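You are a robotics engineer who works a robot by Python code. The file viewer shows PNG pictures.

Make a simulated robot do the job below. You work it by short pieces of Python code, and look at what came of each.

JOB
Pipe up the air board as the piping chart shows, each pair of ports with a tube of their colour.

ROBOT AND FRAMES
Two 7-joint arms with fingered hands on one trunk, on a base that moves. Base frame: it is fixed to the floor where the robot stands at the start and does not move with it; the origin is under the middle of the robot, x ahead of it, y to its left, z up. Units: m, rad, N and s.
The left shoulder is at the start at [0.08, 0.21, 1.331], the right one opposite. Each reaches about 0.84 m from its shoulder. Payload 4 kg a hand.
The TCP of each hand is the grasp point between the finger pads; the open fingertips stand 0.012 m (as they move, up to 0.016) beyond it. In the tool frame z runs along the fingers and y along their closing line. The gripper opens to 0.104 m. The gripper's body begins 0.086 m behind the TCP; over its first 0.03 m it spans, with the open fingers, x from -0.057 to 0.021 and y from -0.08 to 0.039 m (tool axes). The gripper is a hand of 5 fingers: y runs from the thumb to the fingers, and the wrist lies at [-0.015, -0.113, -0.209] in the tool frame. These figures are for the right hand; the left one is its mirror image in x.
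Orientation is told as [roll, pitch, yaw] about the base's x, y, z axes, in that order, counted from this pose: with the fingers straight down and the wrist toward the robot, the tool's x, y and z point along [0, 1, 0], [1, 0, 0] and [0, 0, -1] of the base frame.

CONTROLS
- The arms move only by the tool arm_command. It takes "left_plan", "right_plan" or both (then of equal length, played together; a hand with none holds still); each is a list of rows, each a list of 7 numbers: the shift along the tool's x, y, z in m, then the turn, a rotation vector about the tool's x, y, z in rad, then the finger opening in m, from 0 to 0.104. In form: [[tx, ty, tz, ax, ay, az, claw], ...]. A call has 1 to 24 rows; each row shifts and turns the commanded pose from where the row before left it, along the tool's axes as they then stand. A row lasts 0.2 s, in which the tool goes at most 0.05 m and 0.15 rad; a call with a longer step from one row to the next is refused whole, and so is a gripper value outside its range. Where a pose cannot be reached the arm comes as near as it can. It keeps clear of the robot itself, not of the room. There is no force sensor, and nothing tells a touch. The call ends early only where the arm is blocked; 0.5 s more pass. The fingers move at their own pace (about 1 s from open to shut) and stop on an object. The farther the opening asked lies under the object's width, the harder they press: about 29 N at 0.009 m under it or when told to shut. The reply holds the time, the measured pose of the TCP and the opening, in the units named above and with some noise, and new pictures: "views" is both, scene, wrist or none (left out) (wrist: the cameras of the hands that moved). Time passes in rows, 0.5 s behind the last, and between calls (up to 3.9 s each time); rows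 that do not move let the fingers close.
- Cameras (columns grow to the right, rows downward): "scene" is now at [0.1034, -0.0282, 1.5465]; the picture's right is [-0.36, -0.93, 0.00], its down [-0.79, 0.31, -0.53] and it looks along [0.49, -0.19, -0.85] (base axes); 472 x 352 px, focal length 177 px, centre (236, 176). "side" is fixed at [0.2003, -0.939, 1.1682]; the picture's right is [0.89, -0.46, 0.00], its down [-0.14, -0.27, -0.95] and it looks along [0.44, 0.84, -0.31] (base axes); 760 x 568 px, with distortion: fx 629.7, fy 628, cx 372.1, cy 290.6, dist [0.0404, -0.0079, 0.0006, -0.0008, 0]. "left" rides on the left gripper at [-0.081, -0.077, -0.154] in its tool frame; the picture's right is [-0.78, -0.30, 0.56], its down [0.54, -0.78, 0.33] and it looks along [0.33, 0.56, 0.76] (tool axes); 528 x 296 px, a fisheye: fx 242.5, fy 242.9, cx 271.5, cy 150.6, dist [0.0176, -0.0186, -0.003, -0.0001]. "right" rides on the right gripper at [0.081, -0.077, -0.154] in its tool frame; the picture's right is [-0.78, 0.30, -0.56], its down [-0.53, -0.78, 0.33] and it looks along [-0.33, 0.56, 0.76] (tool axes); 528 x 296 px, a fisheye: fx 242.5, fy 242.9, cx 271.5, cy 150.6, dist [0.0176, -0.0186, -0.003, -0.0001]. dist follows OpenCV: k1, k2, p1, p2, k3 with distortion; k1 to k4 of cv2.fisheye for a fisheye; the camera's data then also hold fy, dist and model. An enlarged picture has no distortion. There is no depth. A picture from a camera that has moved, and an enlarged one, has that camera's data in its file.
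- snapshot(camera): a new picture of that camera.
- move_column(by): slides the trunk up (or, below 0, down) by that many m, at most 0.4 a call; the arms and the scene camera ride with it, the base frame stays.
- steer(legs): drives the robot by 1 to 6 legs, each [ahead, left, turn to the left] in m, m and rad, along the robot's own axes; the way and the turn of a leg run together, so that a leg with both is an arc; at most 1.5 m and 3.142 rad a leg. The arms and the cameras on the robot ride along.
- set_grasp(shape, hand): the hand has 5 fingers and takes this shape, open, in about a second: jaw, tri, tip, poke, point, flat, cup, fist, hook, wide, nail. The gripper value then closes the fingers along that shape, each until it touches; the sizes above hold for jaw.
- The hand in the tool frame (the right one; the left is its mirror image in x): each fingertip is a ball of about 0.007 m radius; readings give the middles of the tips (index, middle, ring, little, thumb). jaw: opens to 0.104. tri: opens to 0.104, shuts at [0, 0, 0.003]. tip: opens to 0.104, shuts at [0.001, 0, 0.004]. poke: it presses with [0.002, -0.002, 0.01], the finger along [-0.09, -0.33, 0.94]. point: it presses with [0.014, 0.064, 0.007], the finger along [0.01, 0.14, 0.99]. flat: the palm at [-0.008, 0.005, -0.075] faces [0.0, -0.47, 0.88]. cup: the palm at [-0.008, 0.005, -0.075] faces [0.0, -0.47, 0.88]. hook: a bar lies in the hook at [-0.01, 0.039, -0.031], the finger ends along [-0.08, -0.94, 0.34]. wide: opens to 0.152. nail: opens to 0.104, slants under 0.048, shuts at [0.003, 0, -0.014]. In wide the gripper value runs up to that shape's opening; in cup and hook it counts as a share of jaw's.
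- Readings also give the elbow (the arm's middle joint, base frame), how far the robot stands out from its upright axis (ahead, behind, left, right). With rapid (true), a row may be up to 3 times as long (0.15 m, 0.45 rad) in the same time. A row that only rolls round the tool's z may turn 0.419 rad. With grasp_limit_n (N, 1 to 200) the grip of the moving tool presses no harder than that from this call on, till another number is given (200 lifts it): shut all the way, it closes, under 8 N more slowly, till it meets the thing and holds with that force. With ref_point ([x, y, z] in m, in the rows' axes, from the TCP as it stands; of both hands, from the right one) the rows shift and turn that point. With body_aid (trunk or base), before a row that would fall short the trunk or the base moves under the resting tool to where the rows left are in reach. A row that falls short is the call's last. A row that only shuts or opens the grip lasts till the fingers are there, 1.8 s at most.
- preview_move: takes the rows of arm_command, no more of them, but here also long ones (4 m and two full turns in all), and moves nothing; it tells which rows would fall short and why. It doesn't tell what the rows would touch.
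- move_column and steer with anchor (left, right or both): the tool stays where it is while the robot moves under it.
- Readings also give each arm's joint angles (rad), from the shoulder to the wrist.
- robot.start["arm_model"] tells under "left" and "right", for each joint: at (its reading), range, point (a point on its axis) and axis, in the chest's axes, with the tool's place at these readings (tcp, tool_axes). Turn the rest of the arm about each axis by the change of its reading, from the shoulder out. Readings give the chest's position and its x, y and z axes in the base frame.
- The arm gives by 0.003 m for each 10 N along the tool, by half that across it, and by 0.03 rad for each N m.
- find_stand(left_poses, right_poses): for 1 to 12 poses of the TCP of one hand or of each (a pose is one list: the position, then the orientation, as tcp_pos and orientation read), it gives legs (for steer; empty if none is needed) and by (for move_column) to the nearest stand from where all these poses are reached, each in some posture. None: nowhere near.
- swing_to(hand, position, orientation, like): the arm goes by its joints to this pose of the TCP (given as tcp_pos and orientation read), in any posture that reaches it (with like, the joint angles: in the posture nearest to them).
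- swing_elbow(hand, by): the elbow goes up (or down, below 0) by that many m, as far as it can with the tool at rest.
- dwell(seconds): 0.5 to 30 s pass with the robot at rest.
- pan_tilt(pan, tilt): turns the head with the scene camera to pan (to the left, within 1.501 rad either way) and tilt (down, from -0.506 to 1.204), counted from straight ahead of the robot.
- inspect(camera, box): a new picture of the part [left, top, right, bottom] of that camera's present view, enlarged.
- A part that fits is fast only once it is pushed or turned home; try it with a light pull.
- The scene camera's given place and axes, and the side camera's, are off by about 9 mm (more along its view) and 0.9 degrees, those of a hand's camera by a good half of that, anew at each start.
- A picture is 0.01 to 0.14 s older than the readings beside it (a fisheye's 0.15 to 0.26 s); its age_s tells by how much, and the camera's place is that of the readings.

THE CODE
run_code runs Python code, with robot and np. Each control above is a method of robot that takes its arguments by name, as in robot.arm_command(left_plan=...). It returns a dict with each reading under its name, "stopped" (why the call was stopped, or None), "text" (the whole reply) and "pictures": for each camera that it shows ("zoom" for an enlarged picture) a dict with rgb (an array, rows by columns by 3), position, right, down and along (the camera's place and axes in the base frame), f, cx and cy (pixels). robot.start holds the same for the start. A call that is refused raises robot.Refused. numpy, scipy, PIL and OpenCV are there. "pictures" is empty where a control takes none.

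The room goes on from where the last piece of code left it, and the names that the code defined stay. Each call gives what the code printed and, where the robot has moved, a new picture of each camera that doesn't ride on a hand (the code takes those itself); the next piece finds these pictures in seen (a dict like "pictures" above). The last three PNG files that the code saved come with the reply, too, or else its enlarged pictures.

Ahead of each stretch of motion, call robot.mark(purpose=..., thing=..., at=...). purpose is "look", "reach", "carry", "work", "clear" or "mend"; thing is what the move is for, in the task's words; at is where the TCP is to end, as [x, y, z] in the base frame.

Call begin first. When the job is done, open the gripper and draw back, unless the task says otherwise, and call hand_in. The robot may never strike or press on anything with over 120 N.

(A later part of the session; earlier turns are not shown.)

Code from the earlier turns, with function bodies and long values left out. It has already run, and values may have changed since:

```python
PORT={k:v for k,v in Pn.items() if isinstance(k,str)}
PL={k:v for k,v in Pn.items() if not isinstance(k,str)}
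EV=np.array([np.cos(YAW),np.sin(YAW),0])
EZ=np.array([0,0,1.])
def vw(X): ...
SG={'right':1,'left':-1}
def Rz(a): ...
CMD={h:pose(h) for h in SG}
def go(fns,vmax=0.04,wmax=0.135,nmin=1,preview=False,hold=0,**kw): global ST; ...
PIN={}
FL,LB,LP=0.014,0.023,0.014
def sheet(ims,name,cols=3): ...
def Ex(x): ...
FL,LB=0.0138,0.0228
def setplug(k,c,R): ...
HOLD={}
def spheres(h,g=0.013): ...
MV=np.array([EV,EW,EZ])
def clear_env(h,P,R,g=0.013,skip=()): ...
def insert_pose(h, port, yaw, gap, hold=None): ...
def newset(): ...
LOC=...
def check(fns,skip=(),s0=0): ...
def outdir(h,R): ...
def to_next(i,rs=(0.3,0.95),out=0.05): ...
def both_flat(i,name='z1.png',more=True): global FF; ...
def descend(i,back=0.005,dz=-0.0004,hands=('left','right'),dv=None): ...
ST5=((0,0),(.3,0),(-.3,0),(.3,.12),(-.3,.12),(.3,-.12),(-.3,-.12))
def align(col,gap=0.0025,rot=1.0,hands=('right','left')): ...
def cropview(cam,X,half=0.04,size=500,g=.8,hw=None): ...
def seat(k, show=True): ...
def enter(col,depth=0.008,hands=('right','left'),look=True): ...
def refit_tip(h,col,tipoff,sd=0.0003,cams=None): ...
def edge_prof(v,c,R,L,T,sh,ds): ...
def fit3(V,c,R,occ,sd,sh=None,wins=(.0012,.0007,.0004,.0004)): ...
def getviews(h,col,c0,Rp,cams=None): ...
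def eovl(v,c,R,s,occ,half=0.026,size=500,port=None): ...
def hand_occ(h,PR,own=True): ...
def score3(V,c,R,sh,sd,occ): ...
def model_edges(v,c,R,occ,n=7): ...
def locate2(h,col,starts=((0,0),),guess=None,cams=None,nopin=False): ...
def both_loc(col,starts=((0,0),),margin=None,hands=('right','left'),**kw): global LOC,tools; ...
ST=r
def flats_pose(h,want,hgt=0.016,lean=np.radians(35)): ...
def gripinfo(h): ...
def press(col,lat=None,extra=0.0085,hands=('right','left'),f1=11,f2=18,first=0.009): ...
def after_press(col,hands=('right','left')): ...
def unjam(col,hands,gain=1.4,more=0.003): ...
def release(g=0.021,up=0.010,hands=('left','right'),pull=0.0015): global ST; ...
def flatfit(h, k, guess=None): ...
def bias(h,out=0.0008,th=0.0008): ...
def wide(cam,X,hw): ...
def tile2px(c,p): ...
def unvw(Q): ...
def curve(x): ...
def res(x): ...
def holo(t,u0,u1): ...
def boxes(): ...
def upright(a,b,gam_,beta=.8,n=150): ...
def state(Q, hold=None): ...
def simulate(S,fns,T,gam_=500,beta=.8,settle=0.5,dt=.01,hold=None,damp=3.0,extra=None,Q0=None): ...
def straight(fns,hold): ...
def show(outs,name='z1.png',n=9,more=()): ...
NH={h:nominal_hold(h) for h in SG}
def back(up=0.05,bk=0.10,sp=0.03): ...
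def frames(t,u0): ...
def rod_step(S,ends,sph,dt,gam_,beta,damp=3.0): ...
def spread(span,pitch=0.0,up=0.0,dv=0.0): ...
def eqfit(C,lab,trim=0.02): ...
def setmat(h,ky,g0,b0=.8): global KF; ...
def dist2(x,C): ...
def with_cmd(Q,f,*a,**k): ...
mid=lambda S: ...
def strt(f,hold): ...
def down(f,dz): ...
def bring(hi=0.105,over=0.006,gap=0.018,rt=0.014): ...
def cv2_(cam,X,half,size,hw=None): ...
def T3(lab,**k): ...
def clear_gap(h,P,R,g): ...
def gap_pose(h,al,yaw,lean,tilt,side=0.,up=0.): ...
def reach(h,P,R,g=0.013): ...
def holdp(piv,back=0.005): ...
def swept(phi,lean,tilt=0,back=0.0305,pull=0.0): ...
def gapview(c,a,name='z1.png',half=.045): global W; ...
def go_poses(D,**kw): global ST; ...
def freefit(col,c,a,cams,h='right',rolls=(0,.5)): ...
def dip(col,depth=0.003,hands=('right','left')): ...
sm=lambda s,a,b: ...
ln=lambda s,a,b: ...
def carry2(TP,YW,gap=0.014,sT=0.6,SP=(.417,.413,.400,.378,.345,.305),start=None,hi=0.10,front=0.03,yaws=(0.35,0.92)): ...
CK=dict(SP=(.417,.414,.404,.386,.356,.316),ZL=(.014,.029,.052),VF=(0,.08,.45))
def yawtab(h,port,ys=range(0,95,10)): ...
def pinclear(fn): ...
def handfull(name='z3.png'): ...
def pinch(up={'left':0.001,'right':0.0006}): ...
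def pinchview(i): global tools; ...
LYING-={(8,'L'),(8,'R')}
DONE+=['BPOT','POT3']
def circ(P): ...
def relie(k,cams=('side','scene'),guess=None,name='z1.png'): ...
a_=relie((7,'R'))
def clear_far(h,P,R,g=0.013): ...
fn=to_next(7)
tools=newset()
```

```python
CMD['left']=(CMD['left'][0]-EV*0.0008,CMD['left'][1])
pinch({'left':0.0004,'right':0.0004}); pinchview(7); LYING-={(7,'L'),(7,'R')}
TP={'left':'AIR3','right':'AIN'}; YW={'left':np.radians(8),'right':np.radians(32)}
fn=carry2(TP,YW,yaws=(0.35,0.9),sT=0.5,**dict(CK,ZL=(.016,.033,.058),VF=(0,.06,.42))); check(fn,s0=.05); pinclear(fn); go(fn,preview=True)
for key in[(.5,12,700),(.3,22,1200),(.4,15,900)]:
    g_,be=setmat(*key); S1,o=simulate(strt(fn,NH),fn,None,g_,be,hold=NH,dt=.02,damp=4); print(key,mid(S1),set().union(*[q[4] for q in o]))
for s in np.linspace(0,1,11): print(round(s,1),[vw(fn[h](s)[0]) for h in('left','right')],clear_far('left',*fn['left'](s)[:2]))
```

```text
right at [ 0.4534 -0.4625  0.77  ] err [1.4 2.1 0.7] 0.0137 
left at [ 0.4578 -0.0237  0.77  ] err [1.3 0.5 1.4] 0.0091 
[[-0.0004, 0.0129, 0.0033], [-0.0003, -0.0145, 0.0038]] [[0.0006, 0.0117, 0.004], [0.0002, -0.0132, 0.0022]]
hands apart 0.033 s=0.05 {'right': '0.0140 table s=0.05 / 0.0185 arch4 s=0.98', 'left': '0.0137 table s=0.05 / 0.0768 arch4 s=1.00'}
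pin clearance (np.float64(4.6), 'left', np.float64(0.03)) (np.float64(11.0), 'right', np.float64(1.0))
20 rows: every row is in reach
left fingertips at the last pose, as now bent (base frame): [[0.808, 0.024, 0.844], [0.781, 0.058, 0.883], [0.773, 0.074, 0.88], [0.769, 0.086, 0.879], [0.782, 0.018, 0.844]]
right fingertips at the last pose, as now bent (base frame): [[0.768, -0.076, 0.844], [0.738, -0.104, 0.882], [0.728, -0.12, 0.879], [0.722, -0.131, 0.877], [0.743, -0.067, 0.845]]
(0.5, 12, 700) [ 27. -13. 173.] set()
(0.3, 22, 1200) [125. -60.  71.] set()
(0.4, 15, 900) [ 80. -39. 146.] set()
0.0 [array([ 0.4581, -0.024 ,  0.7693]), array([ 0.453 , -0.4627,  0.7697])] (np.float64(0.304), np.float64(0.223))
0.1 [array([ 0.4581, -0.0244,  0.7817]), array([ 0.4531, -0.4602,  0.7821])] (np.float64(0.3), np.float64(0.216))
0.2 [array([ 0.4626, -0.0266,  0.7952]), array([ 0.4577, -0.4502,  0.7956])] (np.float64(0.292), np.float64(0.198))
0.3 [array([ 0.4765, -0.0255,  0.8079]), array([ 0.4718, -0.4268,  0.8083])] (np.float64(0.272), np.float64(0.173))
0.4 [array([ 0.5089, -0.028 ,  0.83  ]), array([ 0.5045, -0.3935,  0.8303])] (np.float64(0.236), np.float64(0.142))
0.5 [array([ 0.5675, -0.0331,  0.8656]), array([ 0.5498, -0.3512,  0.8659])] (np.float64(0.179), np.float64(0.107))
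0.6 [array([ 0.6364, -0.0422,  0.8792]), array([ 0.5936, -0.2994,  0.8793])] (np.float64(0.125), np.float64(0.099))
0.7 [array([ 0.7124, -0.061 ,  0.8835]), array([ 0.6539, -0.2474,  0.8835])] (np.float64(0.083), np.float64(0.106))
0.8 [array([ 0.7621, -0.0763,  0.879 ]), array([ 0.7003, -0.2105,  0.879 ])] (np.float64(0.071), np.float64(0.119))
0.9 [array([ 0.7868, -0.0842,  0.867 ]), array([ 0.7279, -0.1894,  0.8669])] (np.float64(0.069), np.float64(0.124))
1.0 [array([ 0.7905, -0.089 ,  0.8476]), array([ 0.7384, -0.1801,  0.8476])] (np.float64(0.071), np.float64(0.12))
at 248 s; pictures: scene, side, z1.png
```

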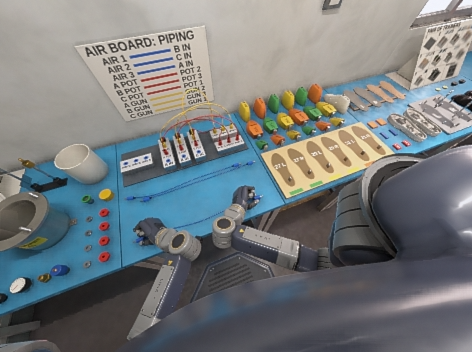

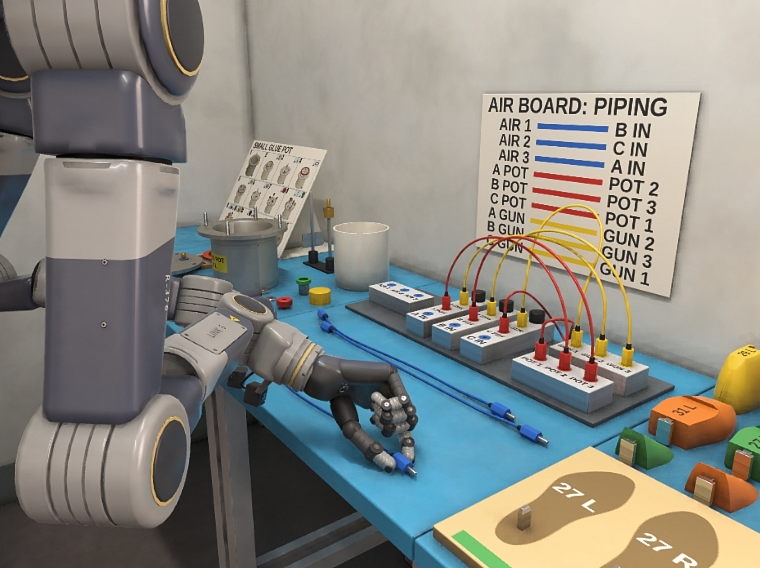

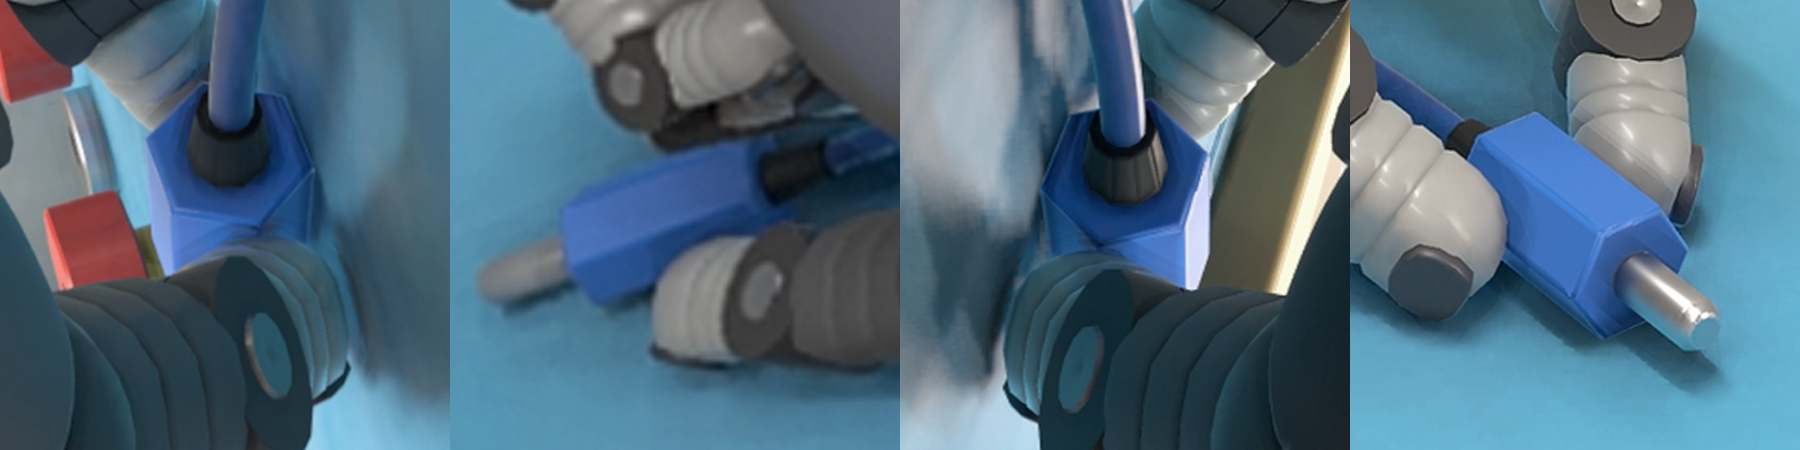

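```python
robot.mark(purpose="carry",thing="blue tube to AIR 3 and A IN",at=[float(q) for q in fn['left'](1.)[0]])
go(fn,hold=2); print(ST['left_fingertips'][0::4],ST['right_fingertips'][0::4]); both_loc('b',ST5)
for h in SG: gripinfo(h)
handfull()
```

```text
right 22 rows; at [ 0.7365 -0.1817  0.847 ] err mm [-1.9 -1.5 -0.6] rot [-0.     0.004 -0.002] open 0.0105 q [-0.733, 0.593, 0.291, 1.136, -0.515, -0.916, 1.332]
left 22 rows; at [ 0.7893 -0.089   0.8451] err mm [-1.2  0.1 -2.5] rot [-0.002  0.003 -0.004] open 0.0112 q [-0.009, 0.689, 0.342, 0.99, 0.443, -1.068, -0.077]
[[-0.0004, 0.0129, 0.0033], [-0.0003, -0.0145, 0.0038]] [[0.0006, 0.0117, 0.004], [0.0002, -0.0145, 0.0027]]
right score 0.79 centre [-2.2 -0.2  9.2] tip [-15.9  -0.4  30.6] pivot 32.5 skew -0.6 roll -8 | world axis [ 0.01   0.042 -0.999]
   AIN tip offset mm [-0.9  1.6 12.6] ['right', 'left', 'side'] [[-0.7, -0.2], [0.2, -0.1], [0.0, 0.1]]
left score 0.68 centre [ 1.2 -0.5  7.6] tip [15.3 -0.8 28.8] pivot 33.6 skew -0.5 roll 8 | world axis [-0.008 -0.027 -1.   ]
   AIR3 tip offset mm [-0.9 -2.8 12.8] ['left', 'right', 'side', 'scene'] [[0.2, -0.2], [-0.3, -0.7], [0.0, 0.0], [0.0, 0.2]]
right pinch 17.7 mm above the front face, outward of axis 0.9 axis at pinch over port [-1.3  0.2 44.3]
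left pinch 15.6 mm above the front face, outward of axis 0.9 axis at pinch over port [-0.7 -2.  42.4]
at 254 s; pictures: scene, side, z1.png, z3.png
```

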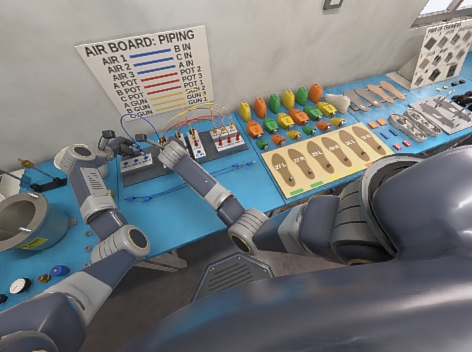

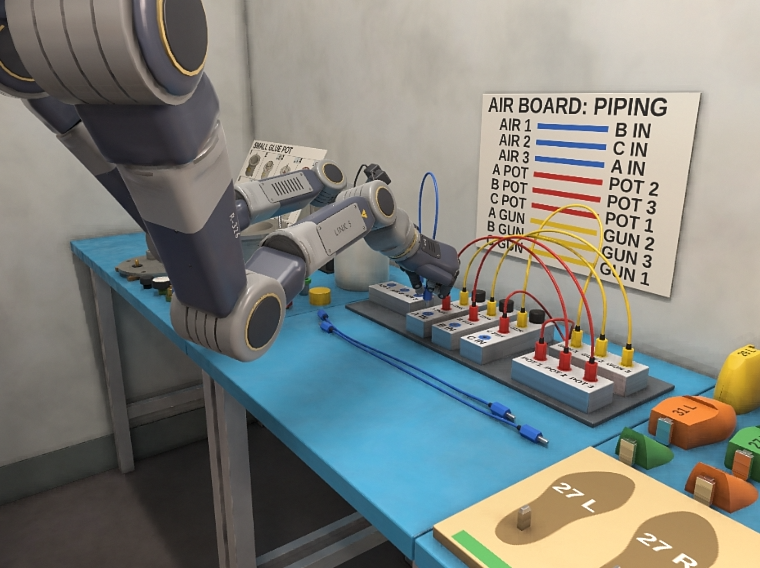

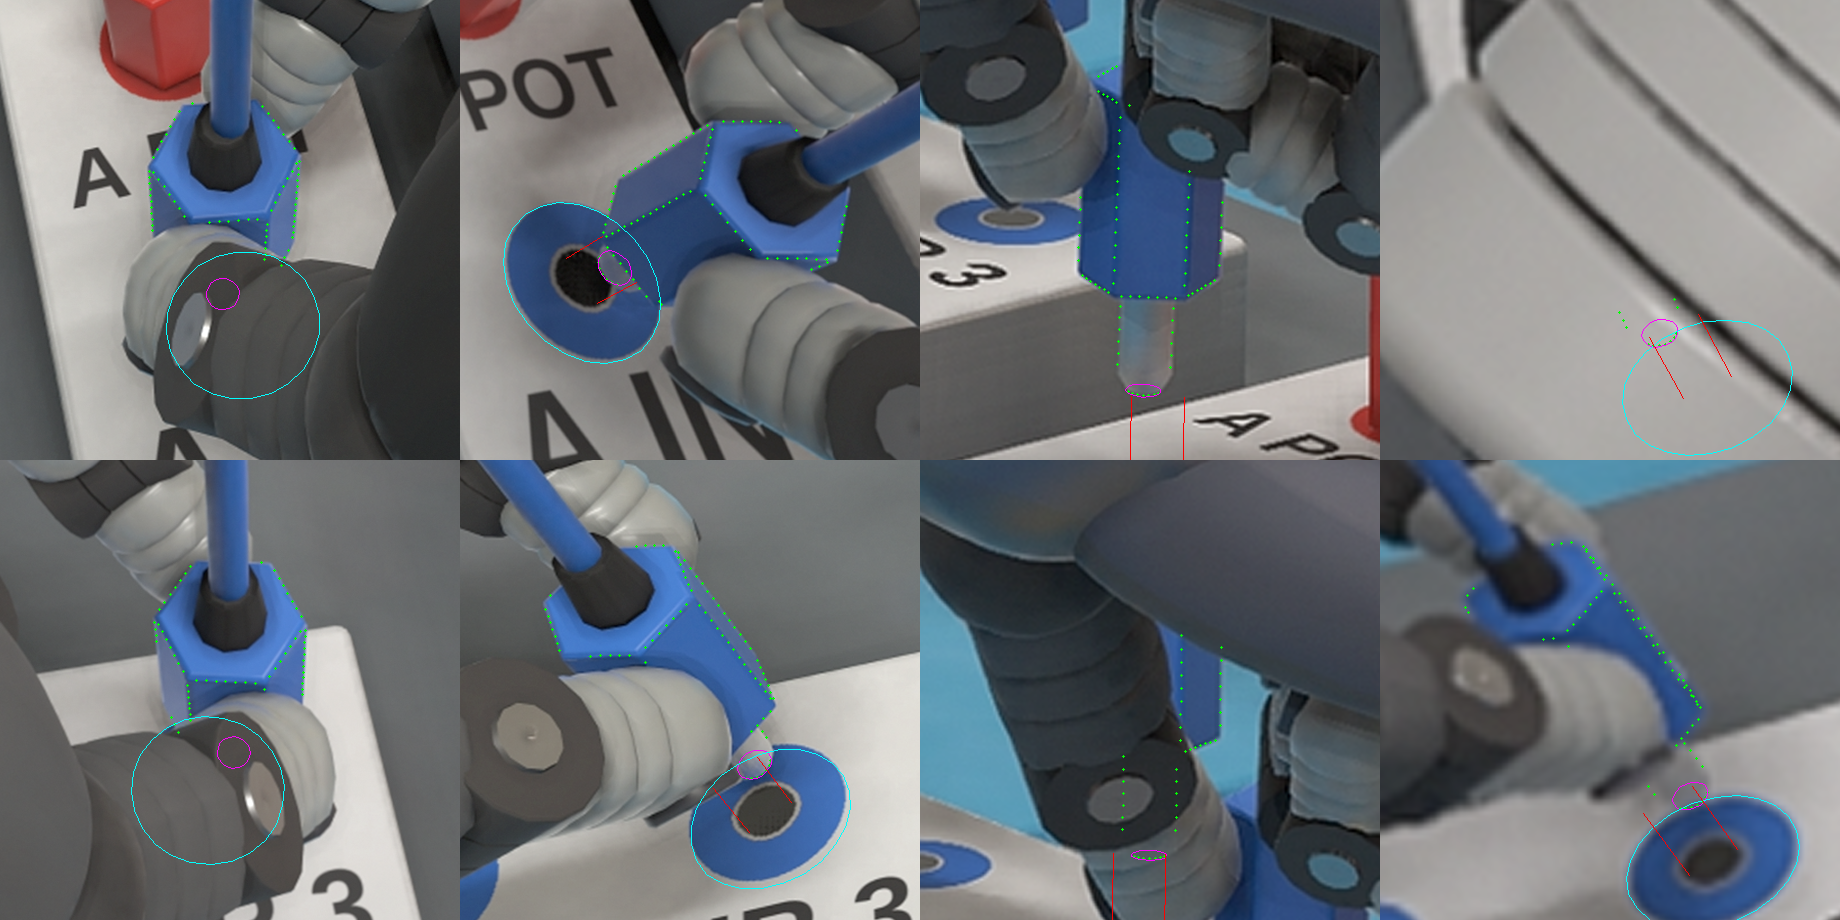

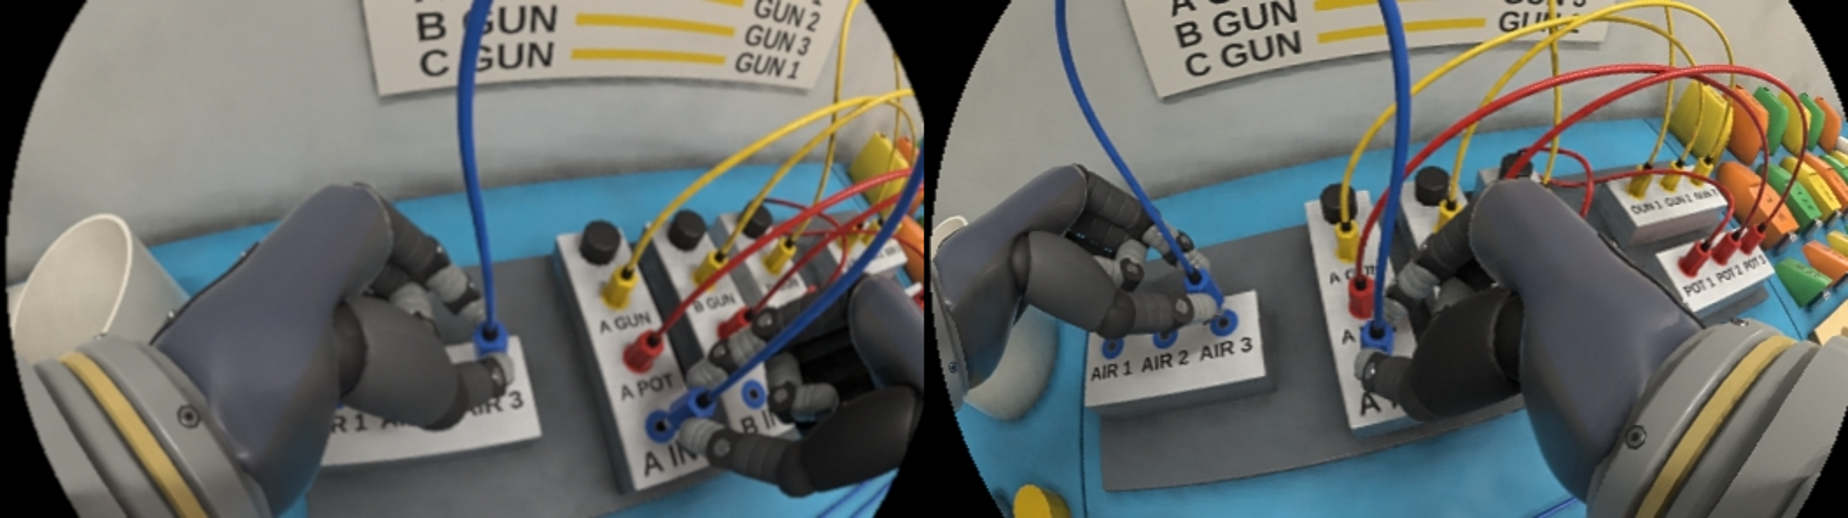

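```python
robot.mark(purpose="carry",thing="blue plugs over AIR 3 and A IN",at=[float(q) for q in PORT['AIR3']+EZ*0.035])
align('b',gap=0.003)
for h in SG: gripinfo(h)
```

```text
hands apart 0.041 s=0.80 {'right': '0.0183 APOT s=1.00 / 0.0207 arch4 s=0.00', 'left': '0.0243 AIR s=1.00 / 0.0763 arch4 s=0.00'}
right 3 rows; at [ 0.7382 -0.1808  0.8379] err mm [0.4 0.4 0.4] rot [ 0.003 -0.002  0.001] open 0.0105 q [-0.735, 0.609, 0.281, 1.091, -0.559, -0.92, 1.347]
left 3 rows; at [ 0.792  -0.087   0.8363] err mm [1.2 0.6 0.6] rot [-0.001 -0.002 -0.   ] open 0.0112 q [-0.009, 0.684, 0.335, 0.974, 0.433, -1.035, -0.096]
right score 0.74 centre [-2.5 -1.8  8.6] tip [-16.   -2.2  30.1] pivot 32.1 skew -1.1 roll -10 | world axis [ 0.     0.011 -1.   ]
   AIN tip offset mm [-0.9  0.8  3.3] ['right', 'left', 'side'] [[0.0, -0.1], [0.1, -0.6], [-0.0, 0.0]]
left score 0.70 centre [ 1.8 -0.9  7.8] tip [15.5 -1.2 29.1] pivot 32.7 skew -0.7 roll 8 | world axis [ 0.002 -0.016 -1.   ]
   AIR3 tip offset mm [1.1 0.4 3.7] ['left', 'right', 'side', 'scene'] [[0.2, -0.5], [-0.1, 0.5], [0.0, 0.0], [-0.0, 0.0]]
right pinch 17.4 mm above the front face, outward of axis 0.4 axis at pinch over port [-0.9  0.4 34.7]
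left pinch 16.1 mm above the front face, outward of axis 0.5 axis at pinch over port [ 1.1  0.9 33.8]
at 254 s; pictures: scene, side, z1.png
```

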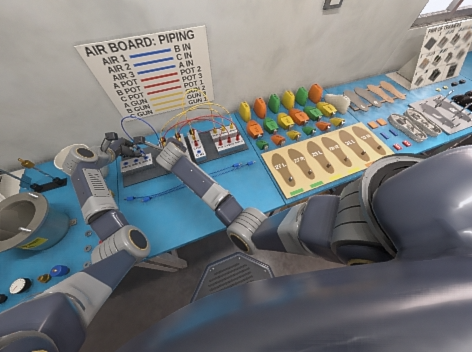

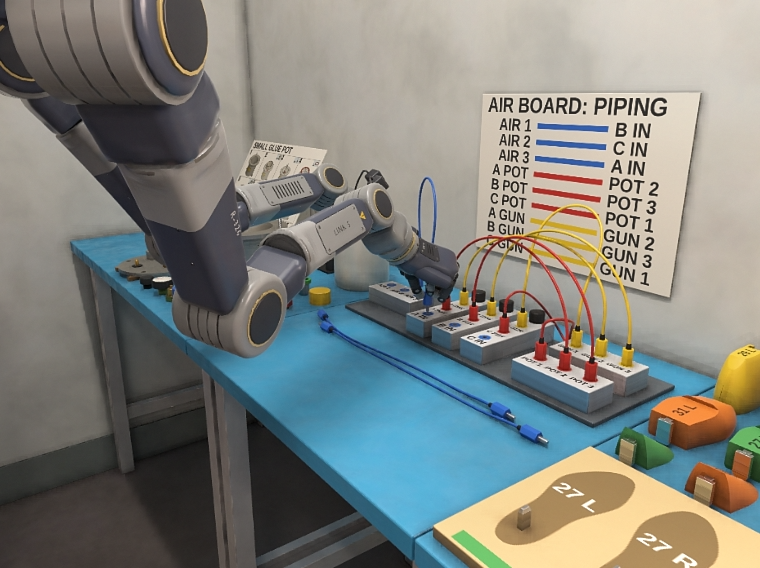

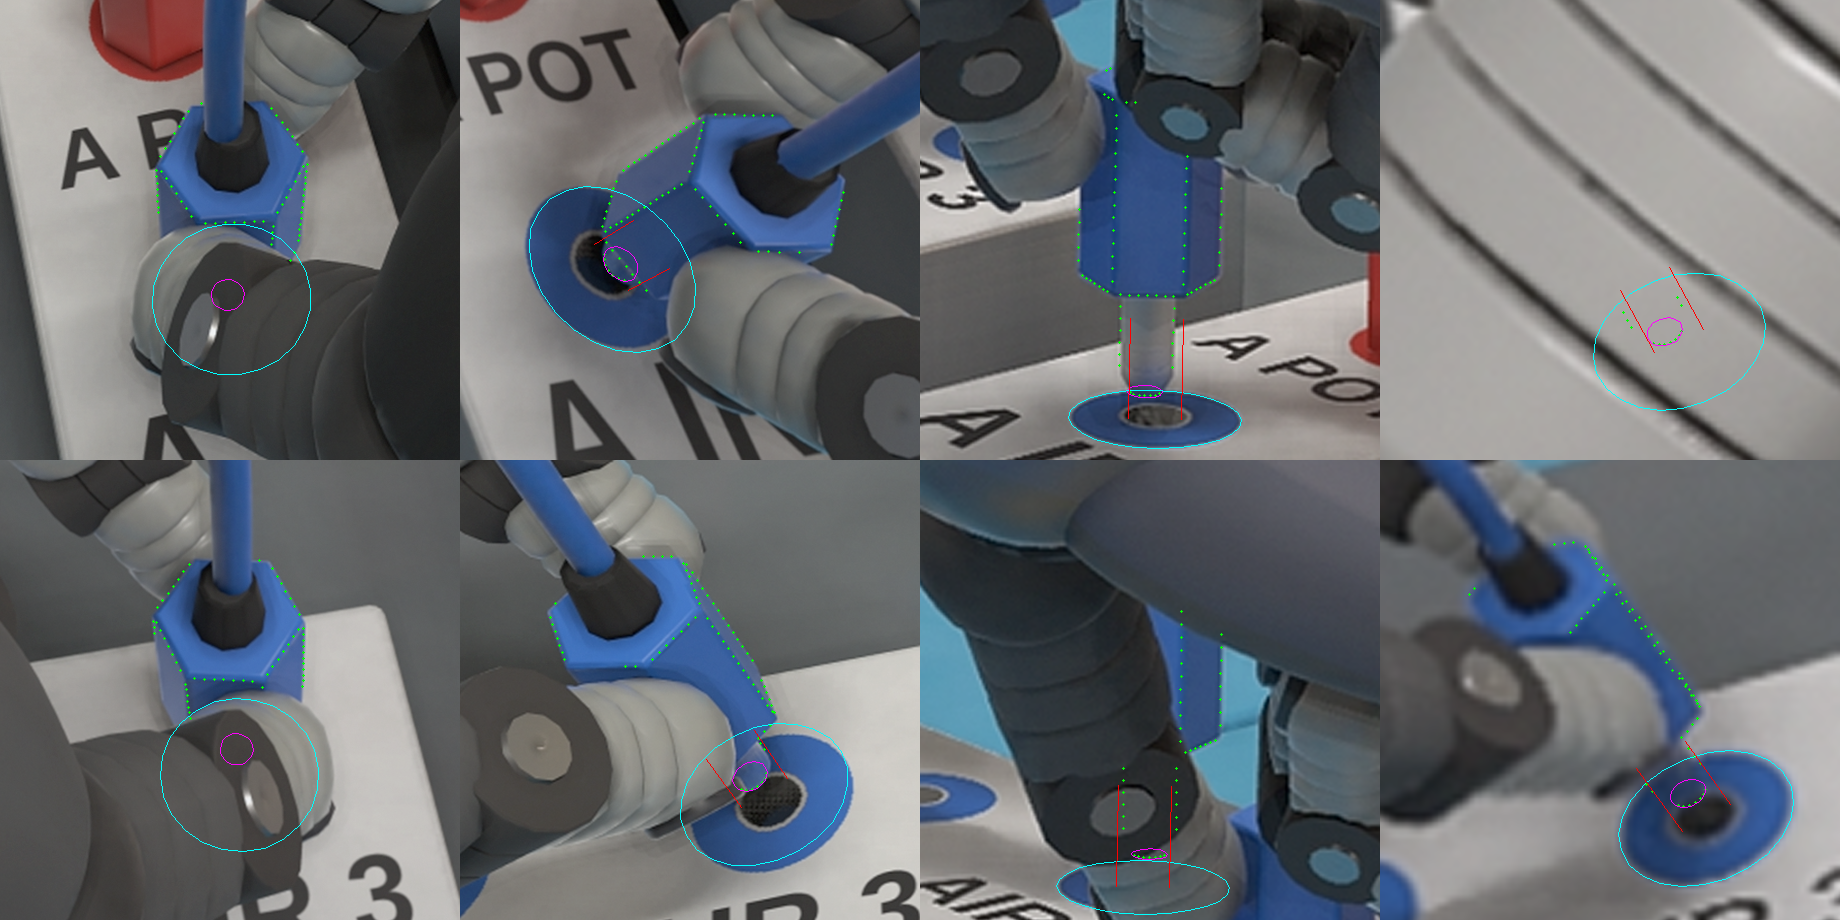

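```python
robot.mark(purpose="work",thing="push the blue plugs into AIR 3 and A IN",at=[float(q) for q in PORT['AIR3']+EZ*0.02])
enter('b',depth=0.006)
for h in SG: gripinfo(h)
```

```text
right at [ 0.739  -0.1824  0.8287] err mm [-0.4 -0.5  0.5] rot [ 0.003 -0.002 -0.001] open 0.0106 
left at [ 0.7904 -0.0854  0.8277] err mm [-0.7  2.2  0.6] rot [ 0.001 -0.001  0.003] open 0.0118 
[[-0.0014, 0.0117, 0.004], [-0.0003, -0.0145, 0.0038]] [[0.0006, 0.0117, 0.004], [0.0002, -0.0145, 0.0027]]
right score 0.46 centre [-2.3 -1.5  8.2] tip [-18.4  -2.6  27.9] pivot 39.3 skew -2.6 roll -19 | world axis [-0.085 -0.079 -0.993]
   AIN tip offset mm [-2.2 -2.6 -4.3] ['right', 'left', 'side'] [[0.4, -0.1], [0.5, -0.1], [-0.0, -0.0]]
left score 0.79 centre [-0.1 -1.2  6.5] tip [13.1 -0.7 28.2] pivot 31.1 skew 1.3 roll 14 | world axis [ 0.04  -0.038 -0.998]
   AIR3 tip offset mm [-0.1 -0.2 -3.5] ['left', 'right', 'scene'] [[-0.4, -0.0], [0.1, -0.2], [0.0, 0.0]]
right pinch 16.9 mm above the front face, outward of axis 1.0 axis at pinch over port [ 0.4 -0.2 26.4]
left pinch 14.0 mm above the front face, outward of axis 0.7 axis at pinch over port [-1.3  0.9 24.4]
at 257 s; pictures: scene, side, z1.png
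```

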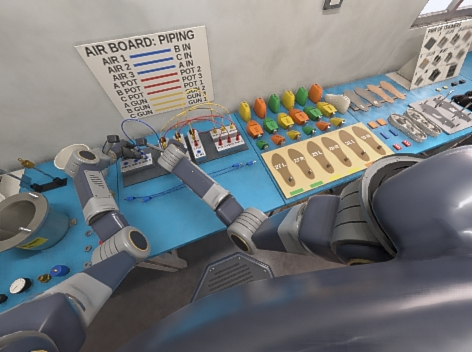

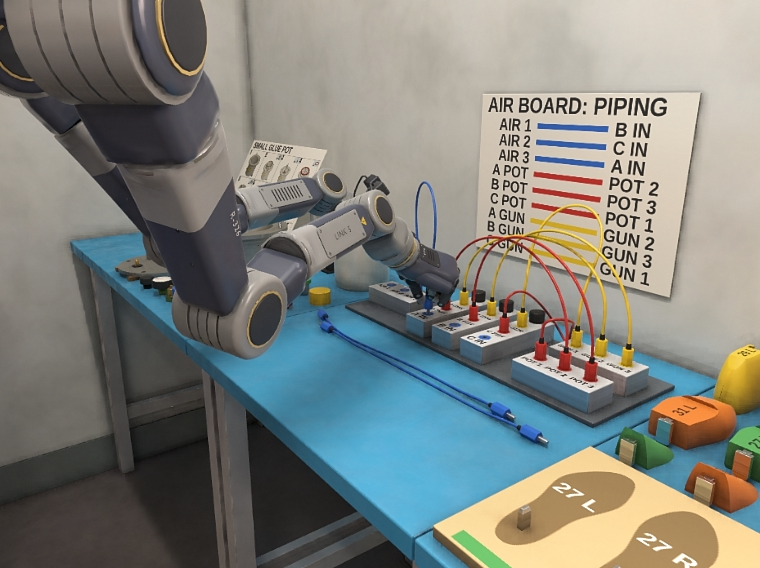

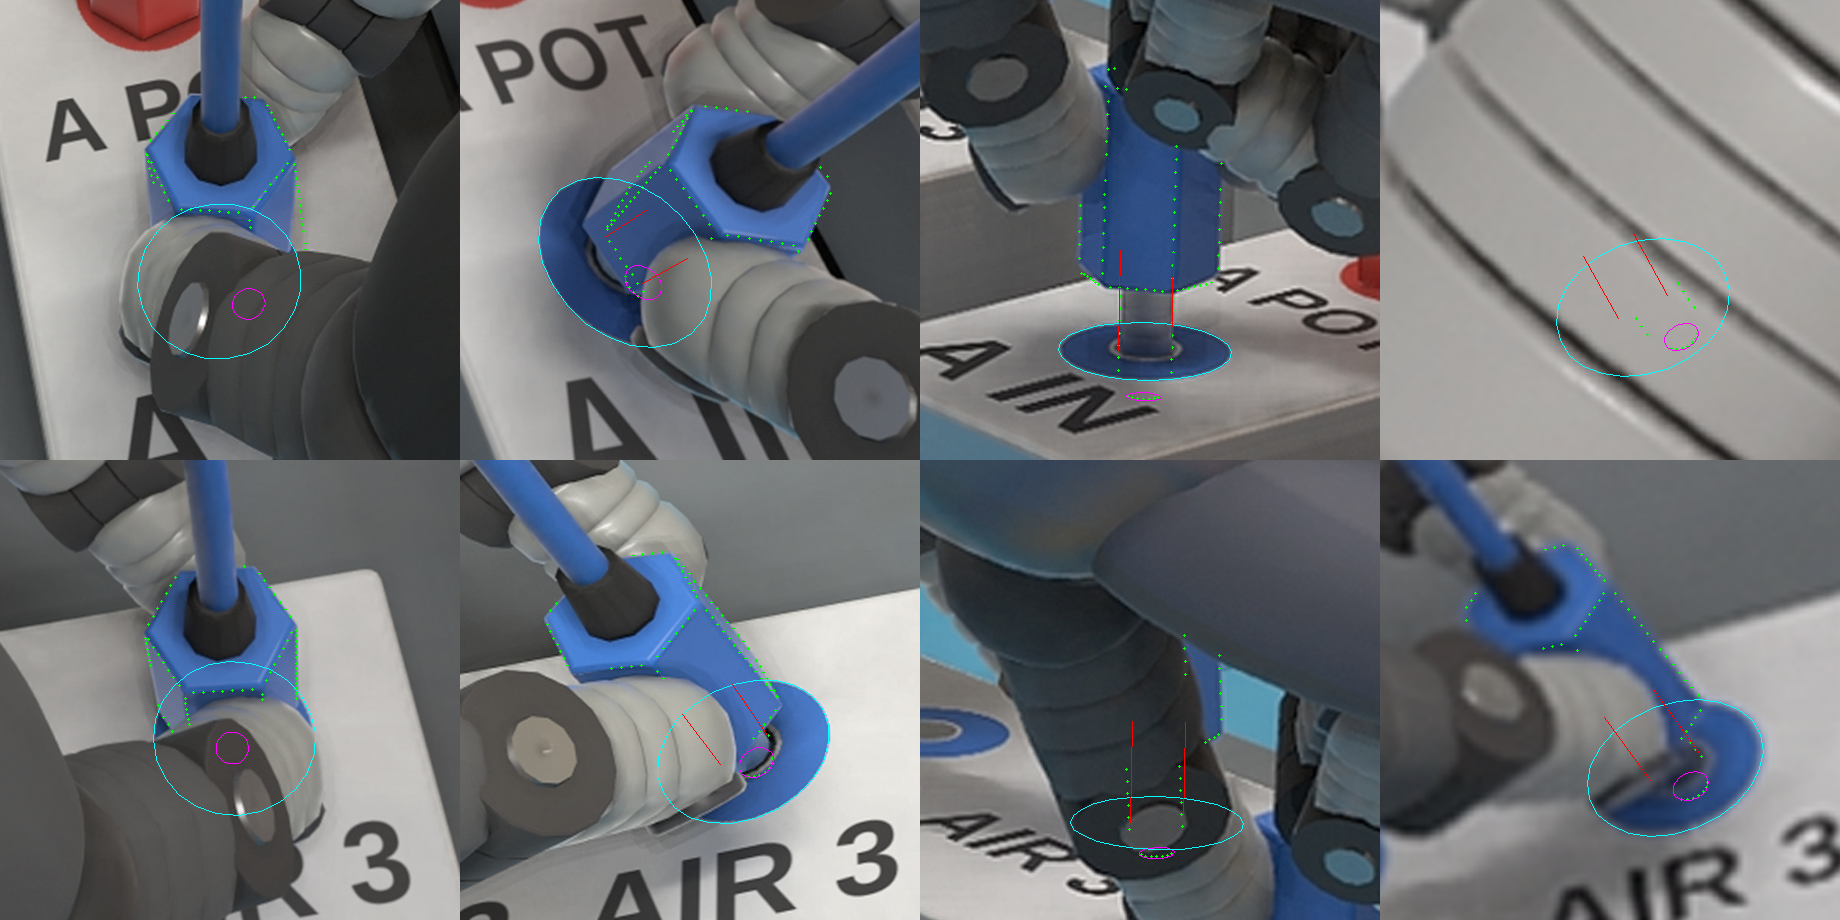

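```python
def refit(h,col,depth,starts=((0,0),(.15,0),(-.15,0))):
    P,R=tools[h]; Rw=R@HOLD[h][1]; Rw=Ex(np.cross(Rw[:,2],-EZ))@Rw; HOLD[h]=(R.T@(PORT[TP[h]]+EZ*(LB/2+LP-depth)-P),R.T@Rw)
    LOC[h]=locate2(h,col,starts); sheet(LOC[h][2],'z1.png',4); gripinfo(h)
refit('right','b',0.005,starts=((0,0),(.1,0),(.2,0)))
```

```text
right score 0.53 centre [-1.9 -1.4  8.5] tip [-16.7  -2.3  29.2] pivot 35.6 skew -2.1 roll -19 | world axis [-0.044 -0.03  -0.999]
   AIN tip offset mm [-0.8 -0.9 -4.4] ['right', 'left', 'side'] [[0.2, -0.3], [0.3, 0.0], [-0.0, -0.0]]
right pinch 16.9 mm above the front face, outward of axis 1.2 axis at pinch over port [ 0.6  0.  26.4]
at 257 s; pictures: z1.png
```

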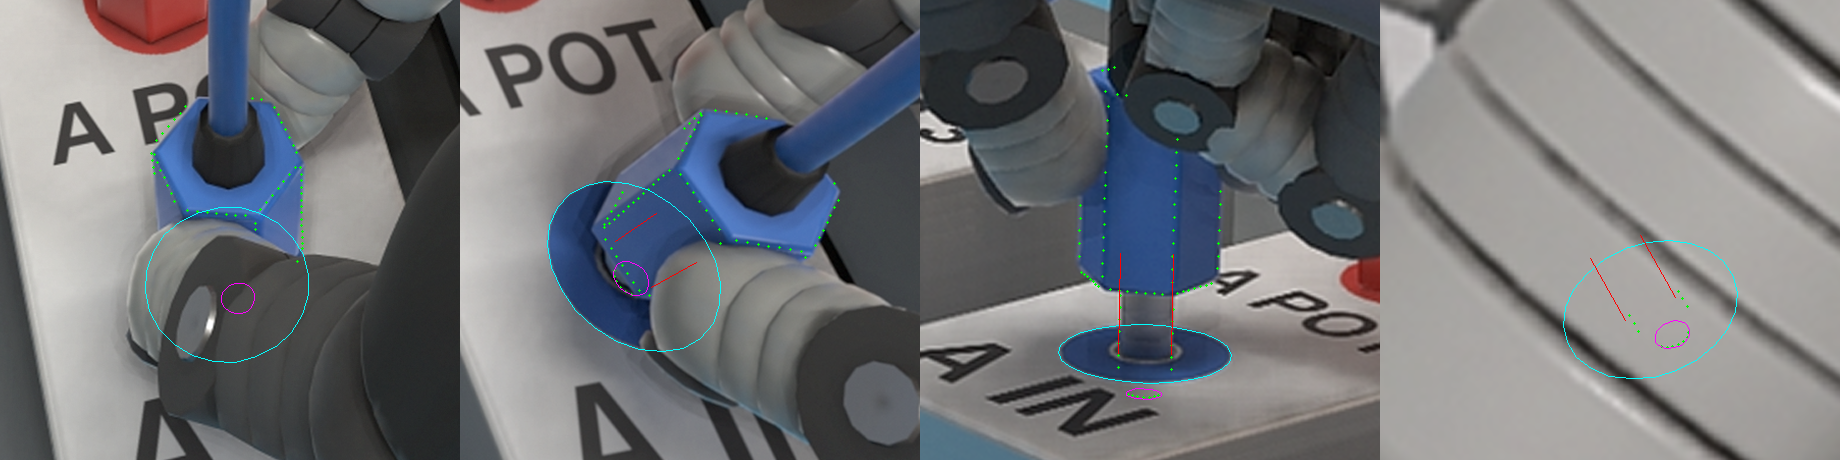

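```python
lat={'left':bias('left',0.0016,0.0007),'right':bias('right',0.0007,0.0007)}; print({h:np.round(vw(lat[h])*1000,1) for h in SG})
press('b',lat=lat,extra=0.009)
```

```text
left pinch 14.0 mm above the front face, outward of axis 0.7 axis at pinch over port [-1.3  0.9 24.4]
right pinch 16.9 mm above the front face, outward of axis 1.2 axis at pinch over port [ 0.6  0.  26.4]
{'right': array([-1.6, -0.2,  0. ]), 'left': array([0.3, 0.6, 0. ])}
right at [ 0.7378 -0.1811  0.8243] err mm [-0.1  1.   5.1] rot [ 0.004 -0.006 -0.001] open 0.0099 
left at [ 0.7916 -0.0871  0.8236] err mm [ 0.1 -0.1  5.5] rot [ 0.001 -0.006  0.001] open 0.0106 
right at [ 0.7387 -0.1813  0.8211] err mm [ 0.8  0.9 10.4] rot [ 0.012 -0.011 -0.001] open 0.0098 
left at [ 0.7908 -0.0857  0.8155] err mm [-0.7  1.2  6.8] rot [ 0.    -0.01   0.002] open 0.0105 
[[-0.0018, 0.0113, 0.0037], [-0.0021, -0.0123, 0.0018]] [[0.0039, 0.0115, 0.0037], [0.0018, -0.0126, 0.0016]]
right tips over port [array([12.4, -4.2, 20.2]), array([-9.6,  6.1, 20.4])]
left tips over port [array([12.6,  3.1, 13.6]), array([-11. ,   0.6,  14.9])]
right score 0.43 centre [-1.8 -0.8  9. ] tip [-18.4  -1.7  28.2] pivot 40.9 skew -2.0 roll -19 | world axis [-0.081 -0.1   -0.992]
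   AIN tip offset mm [ -0.9  -1.9 -12.8] ['right', 'left', 'side'] [[0.4, -1.7], [0.2, -0.1], [-0.1, 0.0]]
left score 0.82 centre [-1.8 -1.5  5.7] tip [12.3 -2.1 26.8] pivot 33.7 skew -1.3 roll 21 | world axis [-0.002 -0.002 -1.   ]
   AIR3 tip offset mm [  0.    0.2 -13.7] ['left', 'right', 'scene'] [[-1.2, -0.6], [0.0, 0.2], [0.1, 0.0]]
at 259 s; pictures: scene, side, z1.png
```

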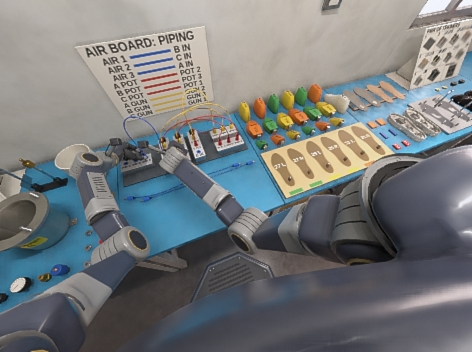

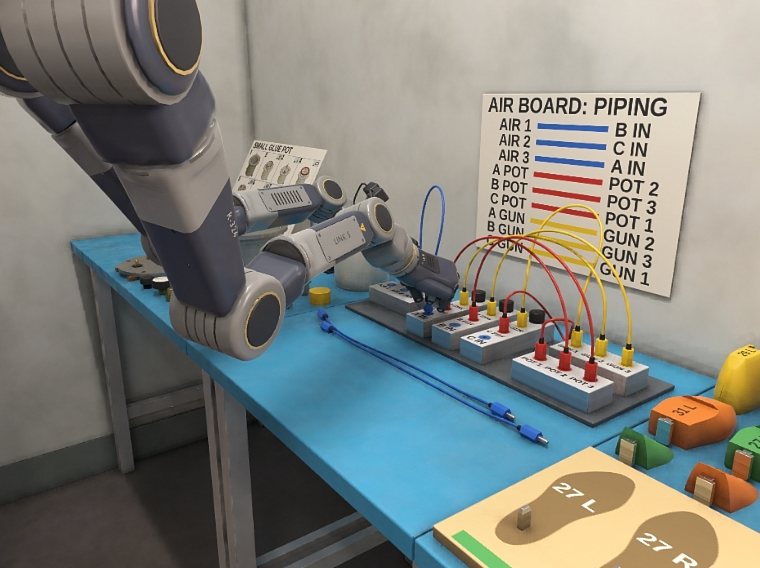

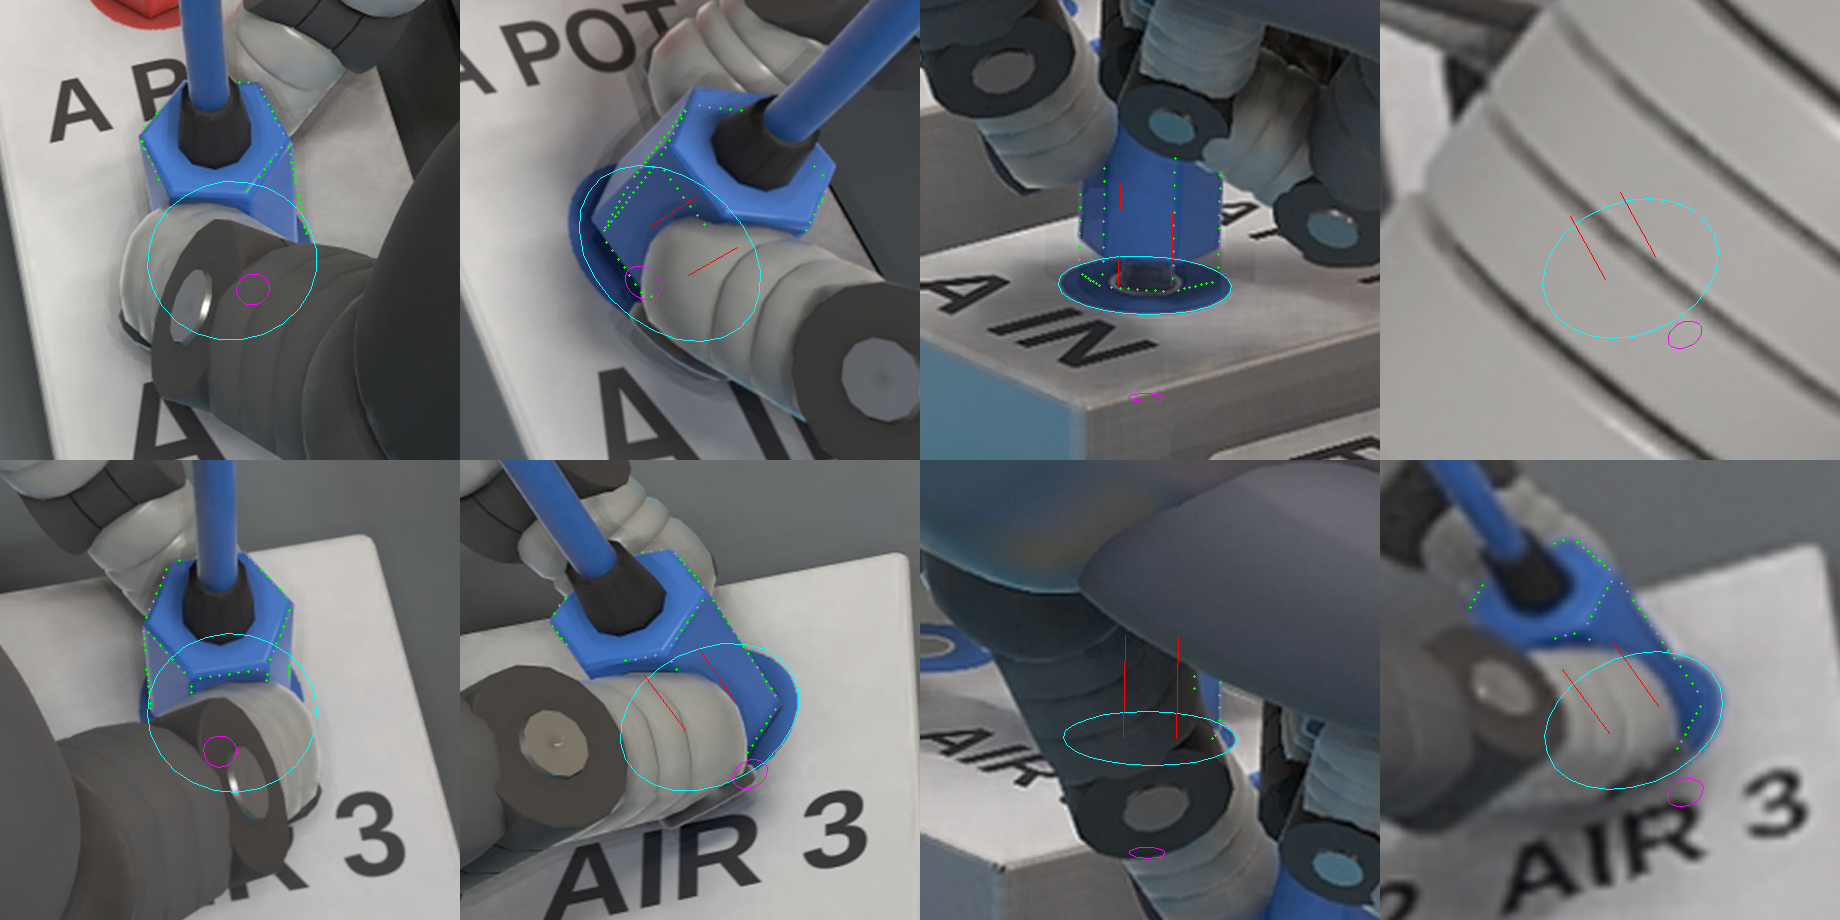

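```python
refit('right','b',0.0092,starts=((0,0),(.1,0),(-.1,0)))
```

```text
right score 0.67 centre [ 0.7 -0.4  6.5] tip [-14.5  -1.6  26.8] pivot 36.8 skew -2.7 roll -16 | world axis [-0.052 -0.033 -0.998]
   AIN tip offset mm [ 0.4  0.2 -9.5] ['right', 'left', 'side'] [[0.3, 0.4], [-1.0, -0.4], [0.0, 0.0]]
right pinch 15.8 mm above the front face, outward of axis 0.5 axis at pinch over port [ 2.   1.2 20.3]
at 259 s; pictures: z1.png
```

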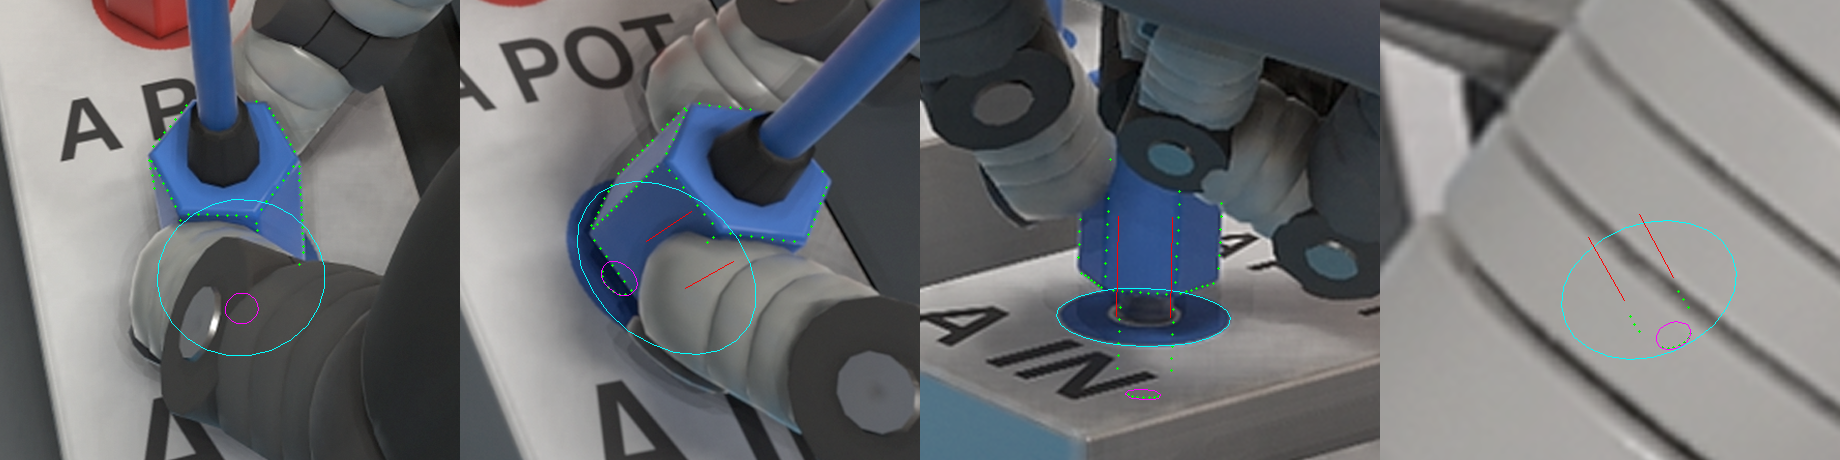

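```python
import inspect as _ins
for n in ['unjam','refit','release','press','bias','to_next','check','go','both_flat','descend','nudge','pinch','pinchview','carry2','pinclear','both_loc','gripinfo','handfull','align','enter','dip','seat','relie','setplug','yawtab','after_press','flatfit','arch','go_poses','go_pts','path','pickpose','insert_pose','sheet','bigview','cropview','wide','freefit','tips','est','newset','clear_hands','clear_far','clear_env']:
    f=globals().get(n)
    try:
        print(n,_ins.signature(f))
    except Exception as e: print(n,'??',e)
print(TP,YW,CK,ST5,LYING,DONE)
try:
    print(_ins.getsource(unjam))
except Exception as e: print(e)
```

```text
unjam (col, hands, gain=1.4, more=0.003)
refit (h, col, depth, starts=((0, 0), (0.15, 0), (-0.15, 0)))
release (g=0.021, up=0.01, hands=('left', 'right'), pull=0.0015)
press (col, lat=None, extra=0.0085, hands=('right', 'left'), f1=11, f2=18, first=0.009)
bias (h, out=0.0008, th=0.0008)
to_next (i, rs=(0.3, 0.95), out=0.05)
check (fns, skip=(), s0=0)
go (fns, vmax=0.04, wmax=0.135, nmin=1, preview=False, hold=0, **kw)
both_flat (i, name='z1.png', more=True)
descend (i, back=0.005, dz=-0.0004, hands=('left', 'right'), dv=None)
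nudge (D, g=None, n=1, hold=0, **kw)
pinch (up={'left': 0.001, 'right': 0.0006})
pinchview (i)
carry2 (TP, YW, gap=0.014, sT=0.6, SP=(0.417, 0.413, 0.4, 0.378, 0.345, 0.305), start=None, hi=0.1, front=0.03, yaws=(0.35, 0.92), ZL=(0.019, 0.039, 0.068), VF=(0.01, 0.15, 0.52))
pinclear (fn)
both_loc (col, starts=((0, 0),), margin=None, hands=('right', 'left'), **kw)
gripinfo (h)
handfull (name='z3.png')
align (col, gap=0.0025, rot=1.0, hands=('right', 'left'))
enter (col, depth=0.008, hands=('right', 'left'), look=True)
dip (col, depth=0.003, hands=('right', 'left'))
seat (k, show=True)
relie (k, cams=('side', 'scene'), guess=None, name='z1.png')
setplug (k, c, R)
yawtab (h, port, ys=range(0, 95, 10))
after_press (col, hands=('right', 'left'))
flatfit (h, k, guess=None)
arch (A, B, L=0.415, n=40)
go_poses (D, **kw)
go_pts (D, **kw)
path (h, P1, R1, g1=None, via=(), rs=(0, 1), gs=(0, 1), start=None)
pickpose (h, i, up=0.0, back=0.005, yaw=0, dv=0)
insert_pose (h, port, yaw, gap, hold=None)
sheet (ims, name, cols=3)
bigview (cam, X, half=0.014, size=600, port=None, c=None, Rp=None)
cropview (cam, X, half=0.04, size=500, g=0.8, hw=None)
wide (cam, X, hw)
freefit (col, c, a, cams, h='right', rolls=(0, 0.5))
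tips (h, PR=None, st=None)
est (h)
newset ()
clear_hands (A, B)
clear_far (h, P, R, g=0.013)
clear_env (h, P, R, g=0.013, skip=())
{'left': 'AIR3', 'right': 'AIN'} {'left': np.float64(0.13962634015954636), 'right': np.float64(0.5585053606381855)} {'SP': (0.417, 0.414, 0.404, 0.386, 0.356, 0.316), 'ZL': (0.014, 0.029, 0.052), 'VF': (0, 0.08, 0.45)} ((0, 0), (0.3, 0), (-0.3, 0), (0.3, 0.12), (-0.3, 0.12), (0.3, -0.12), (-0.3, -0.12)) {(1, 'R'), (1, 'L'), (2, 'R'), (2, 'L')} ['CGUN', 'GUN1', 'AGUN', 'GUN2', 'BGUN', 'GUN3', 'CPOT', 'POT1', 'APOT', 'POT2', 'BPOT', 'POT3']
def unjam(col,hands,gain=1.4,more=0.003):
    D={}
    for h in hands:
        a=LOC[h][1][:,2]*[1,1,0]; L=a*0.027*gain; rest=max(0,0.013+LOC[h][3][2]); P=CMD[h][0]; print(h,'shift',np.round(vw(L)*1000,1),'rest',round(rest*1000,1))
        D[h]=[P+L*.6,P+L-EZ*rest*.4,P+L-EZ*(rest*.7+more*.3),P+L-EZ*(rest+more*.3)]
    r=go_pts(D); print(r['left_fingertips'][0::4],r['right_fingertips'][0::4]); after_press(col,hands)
at 259 s; pictures: none, as the robot has not moved
```

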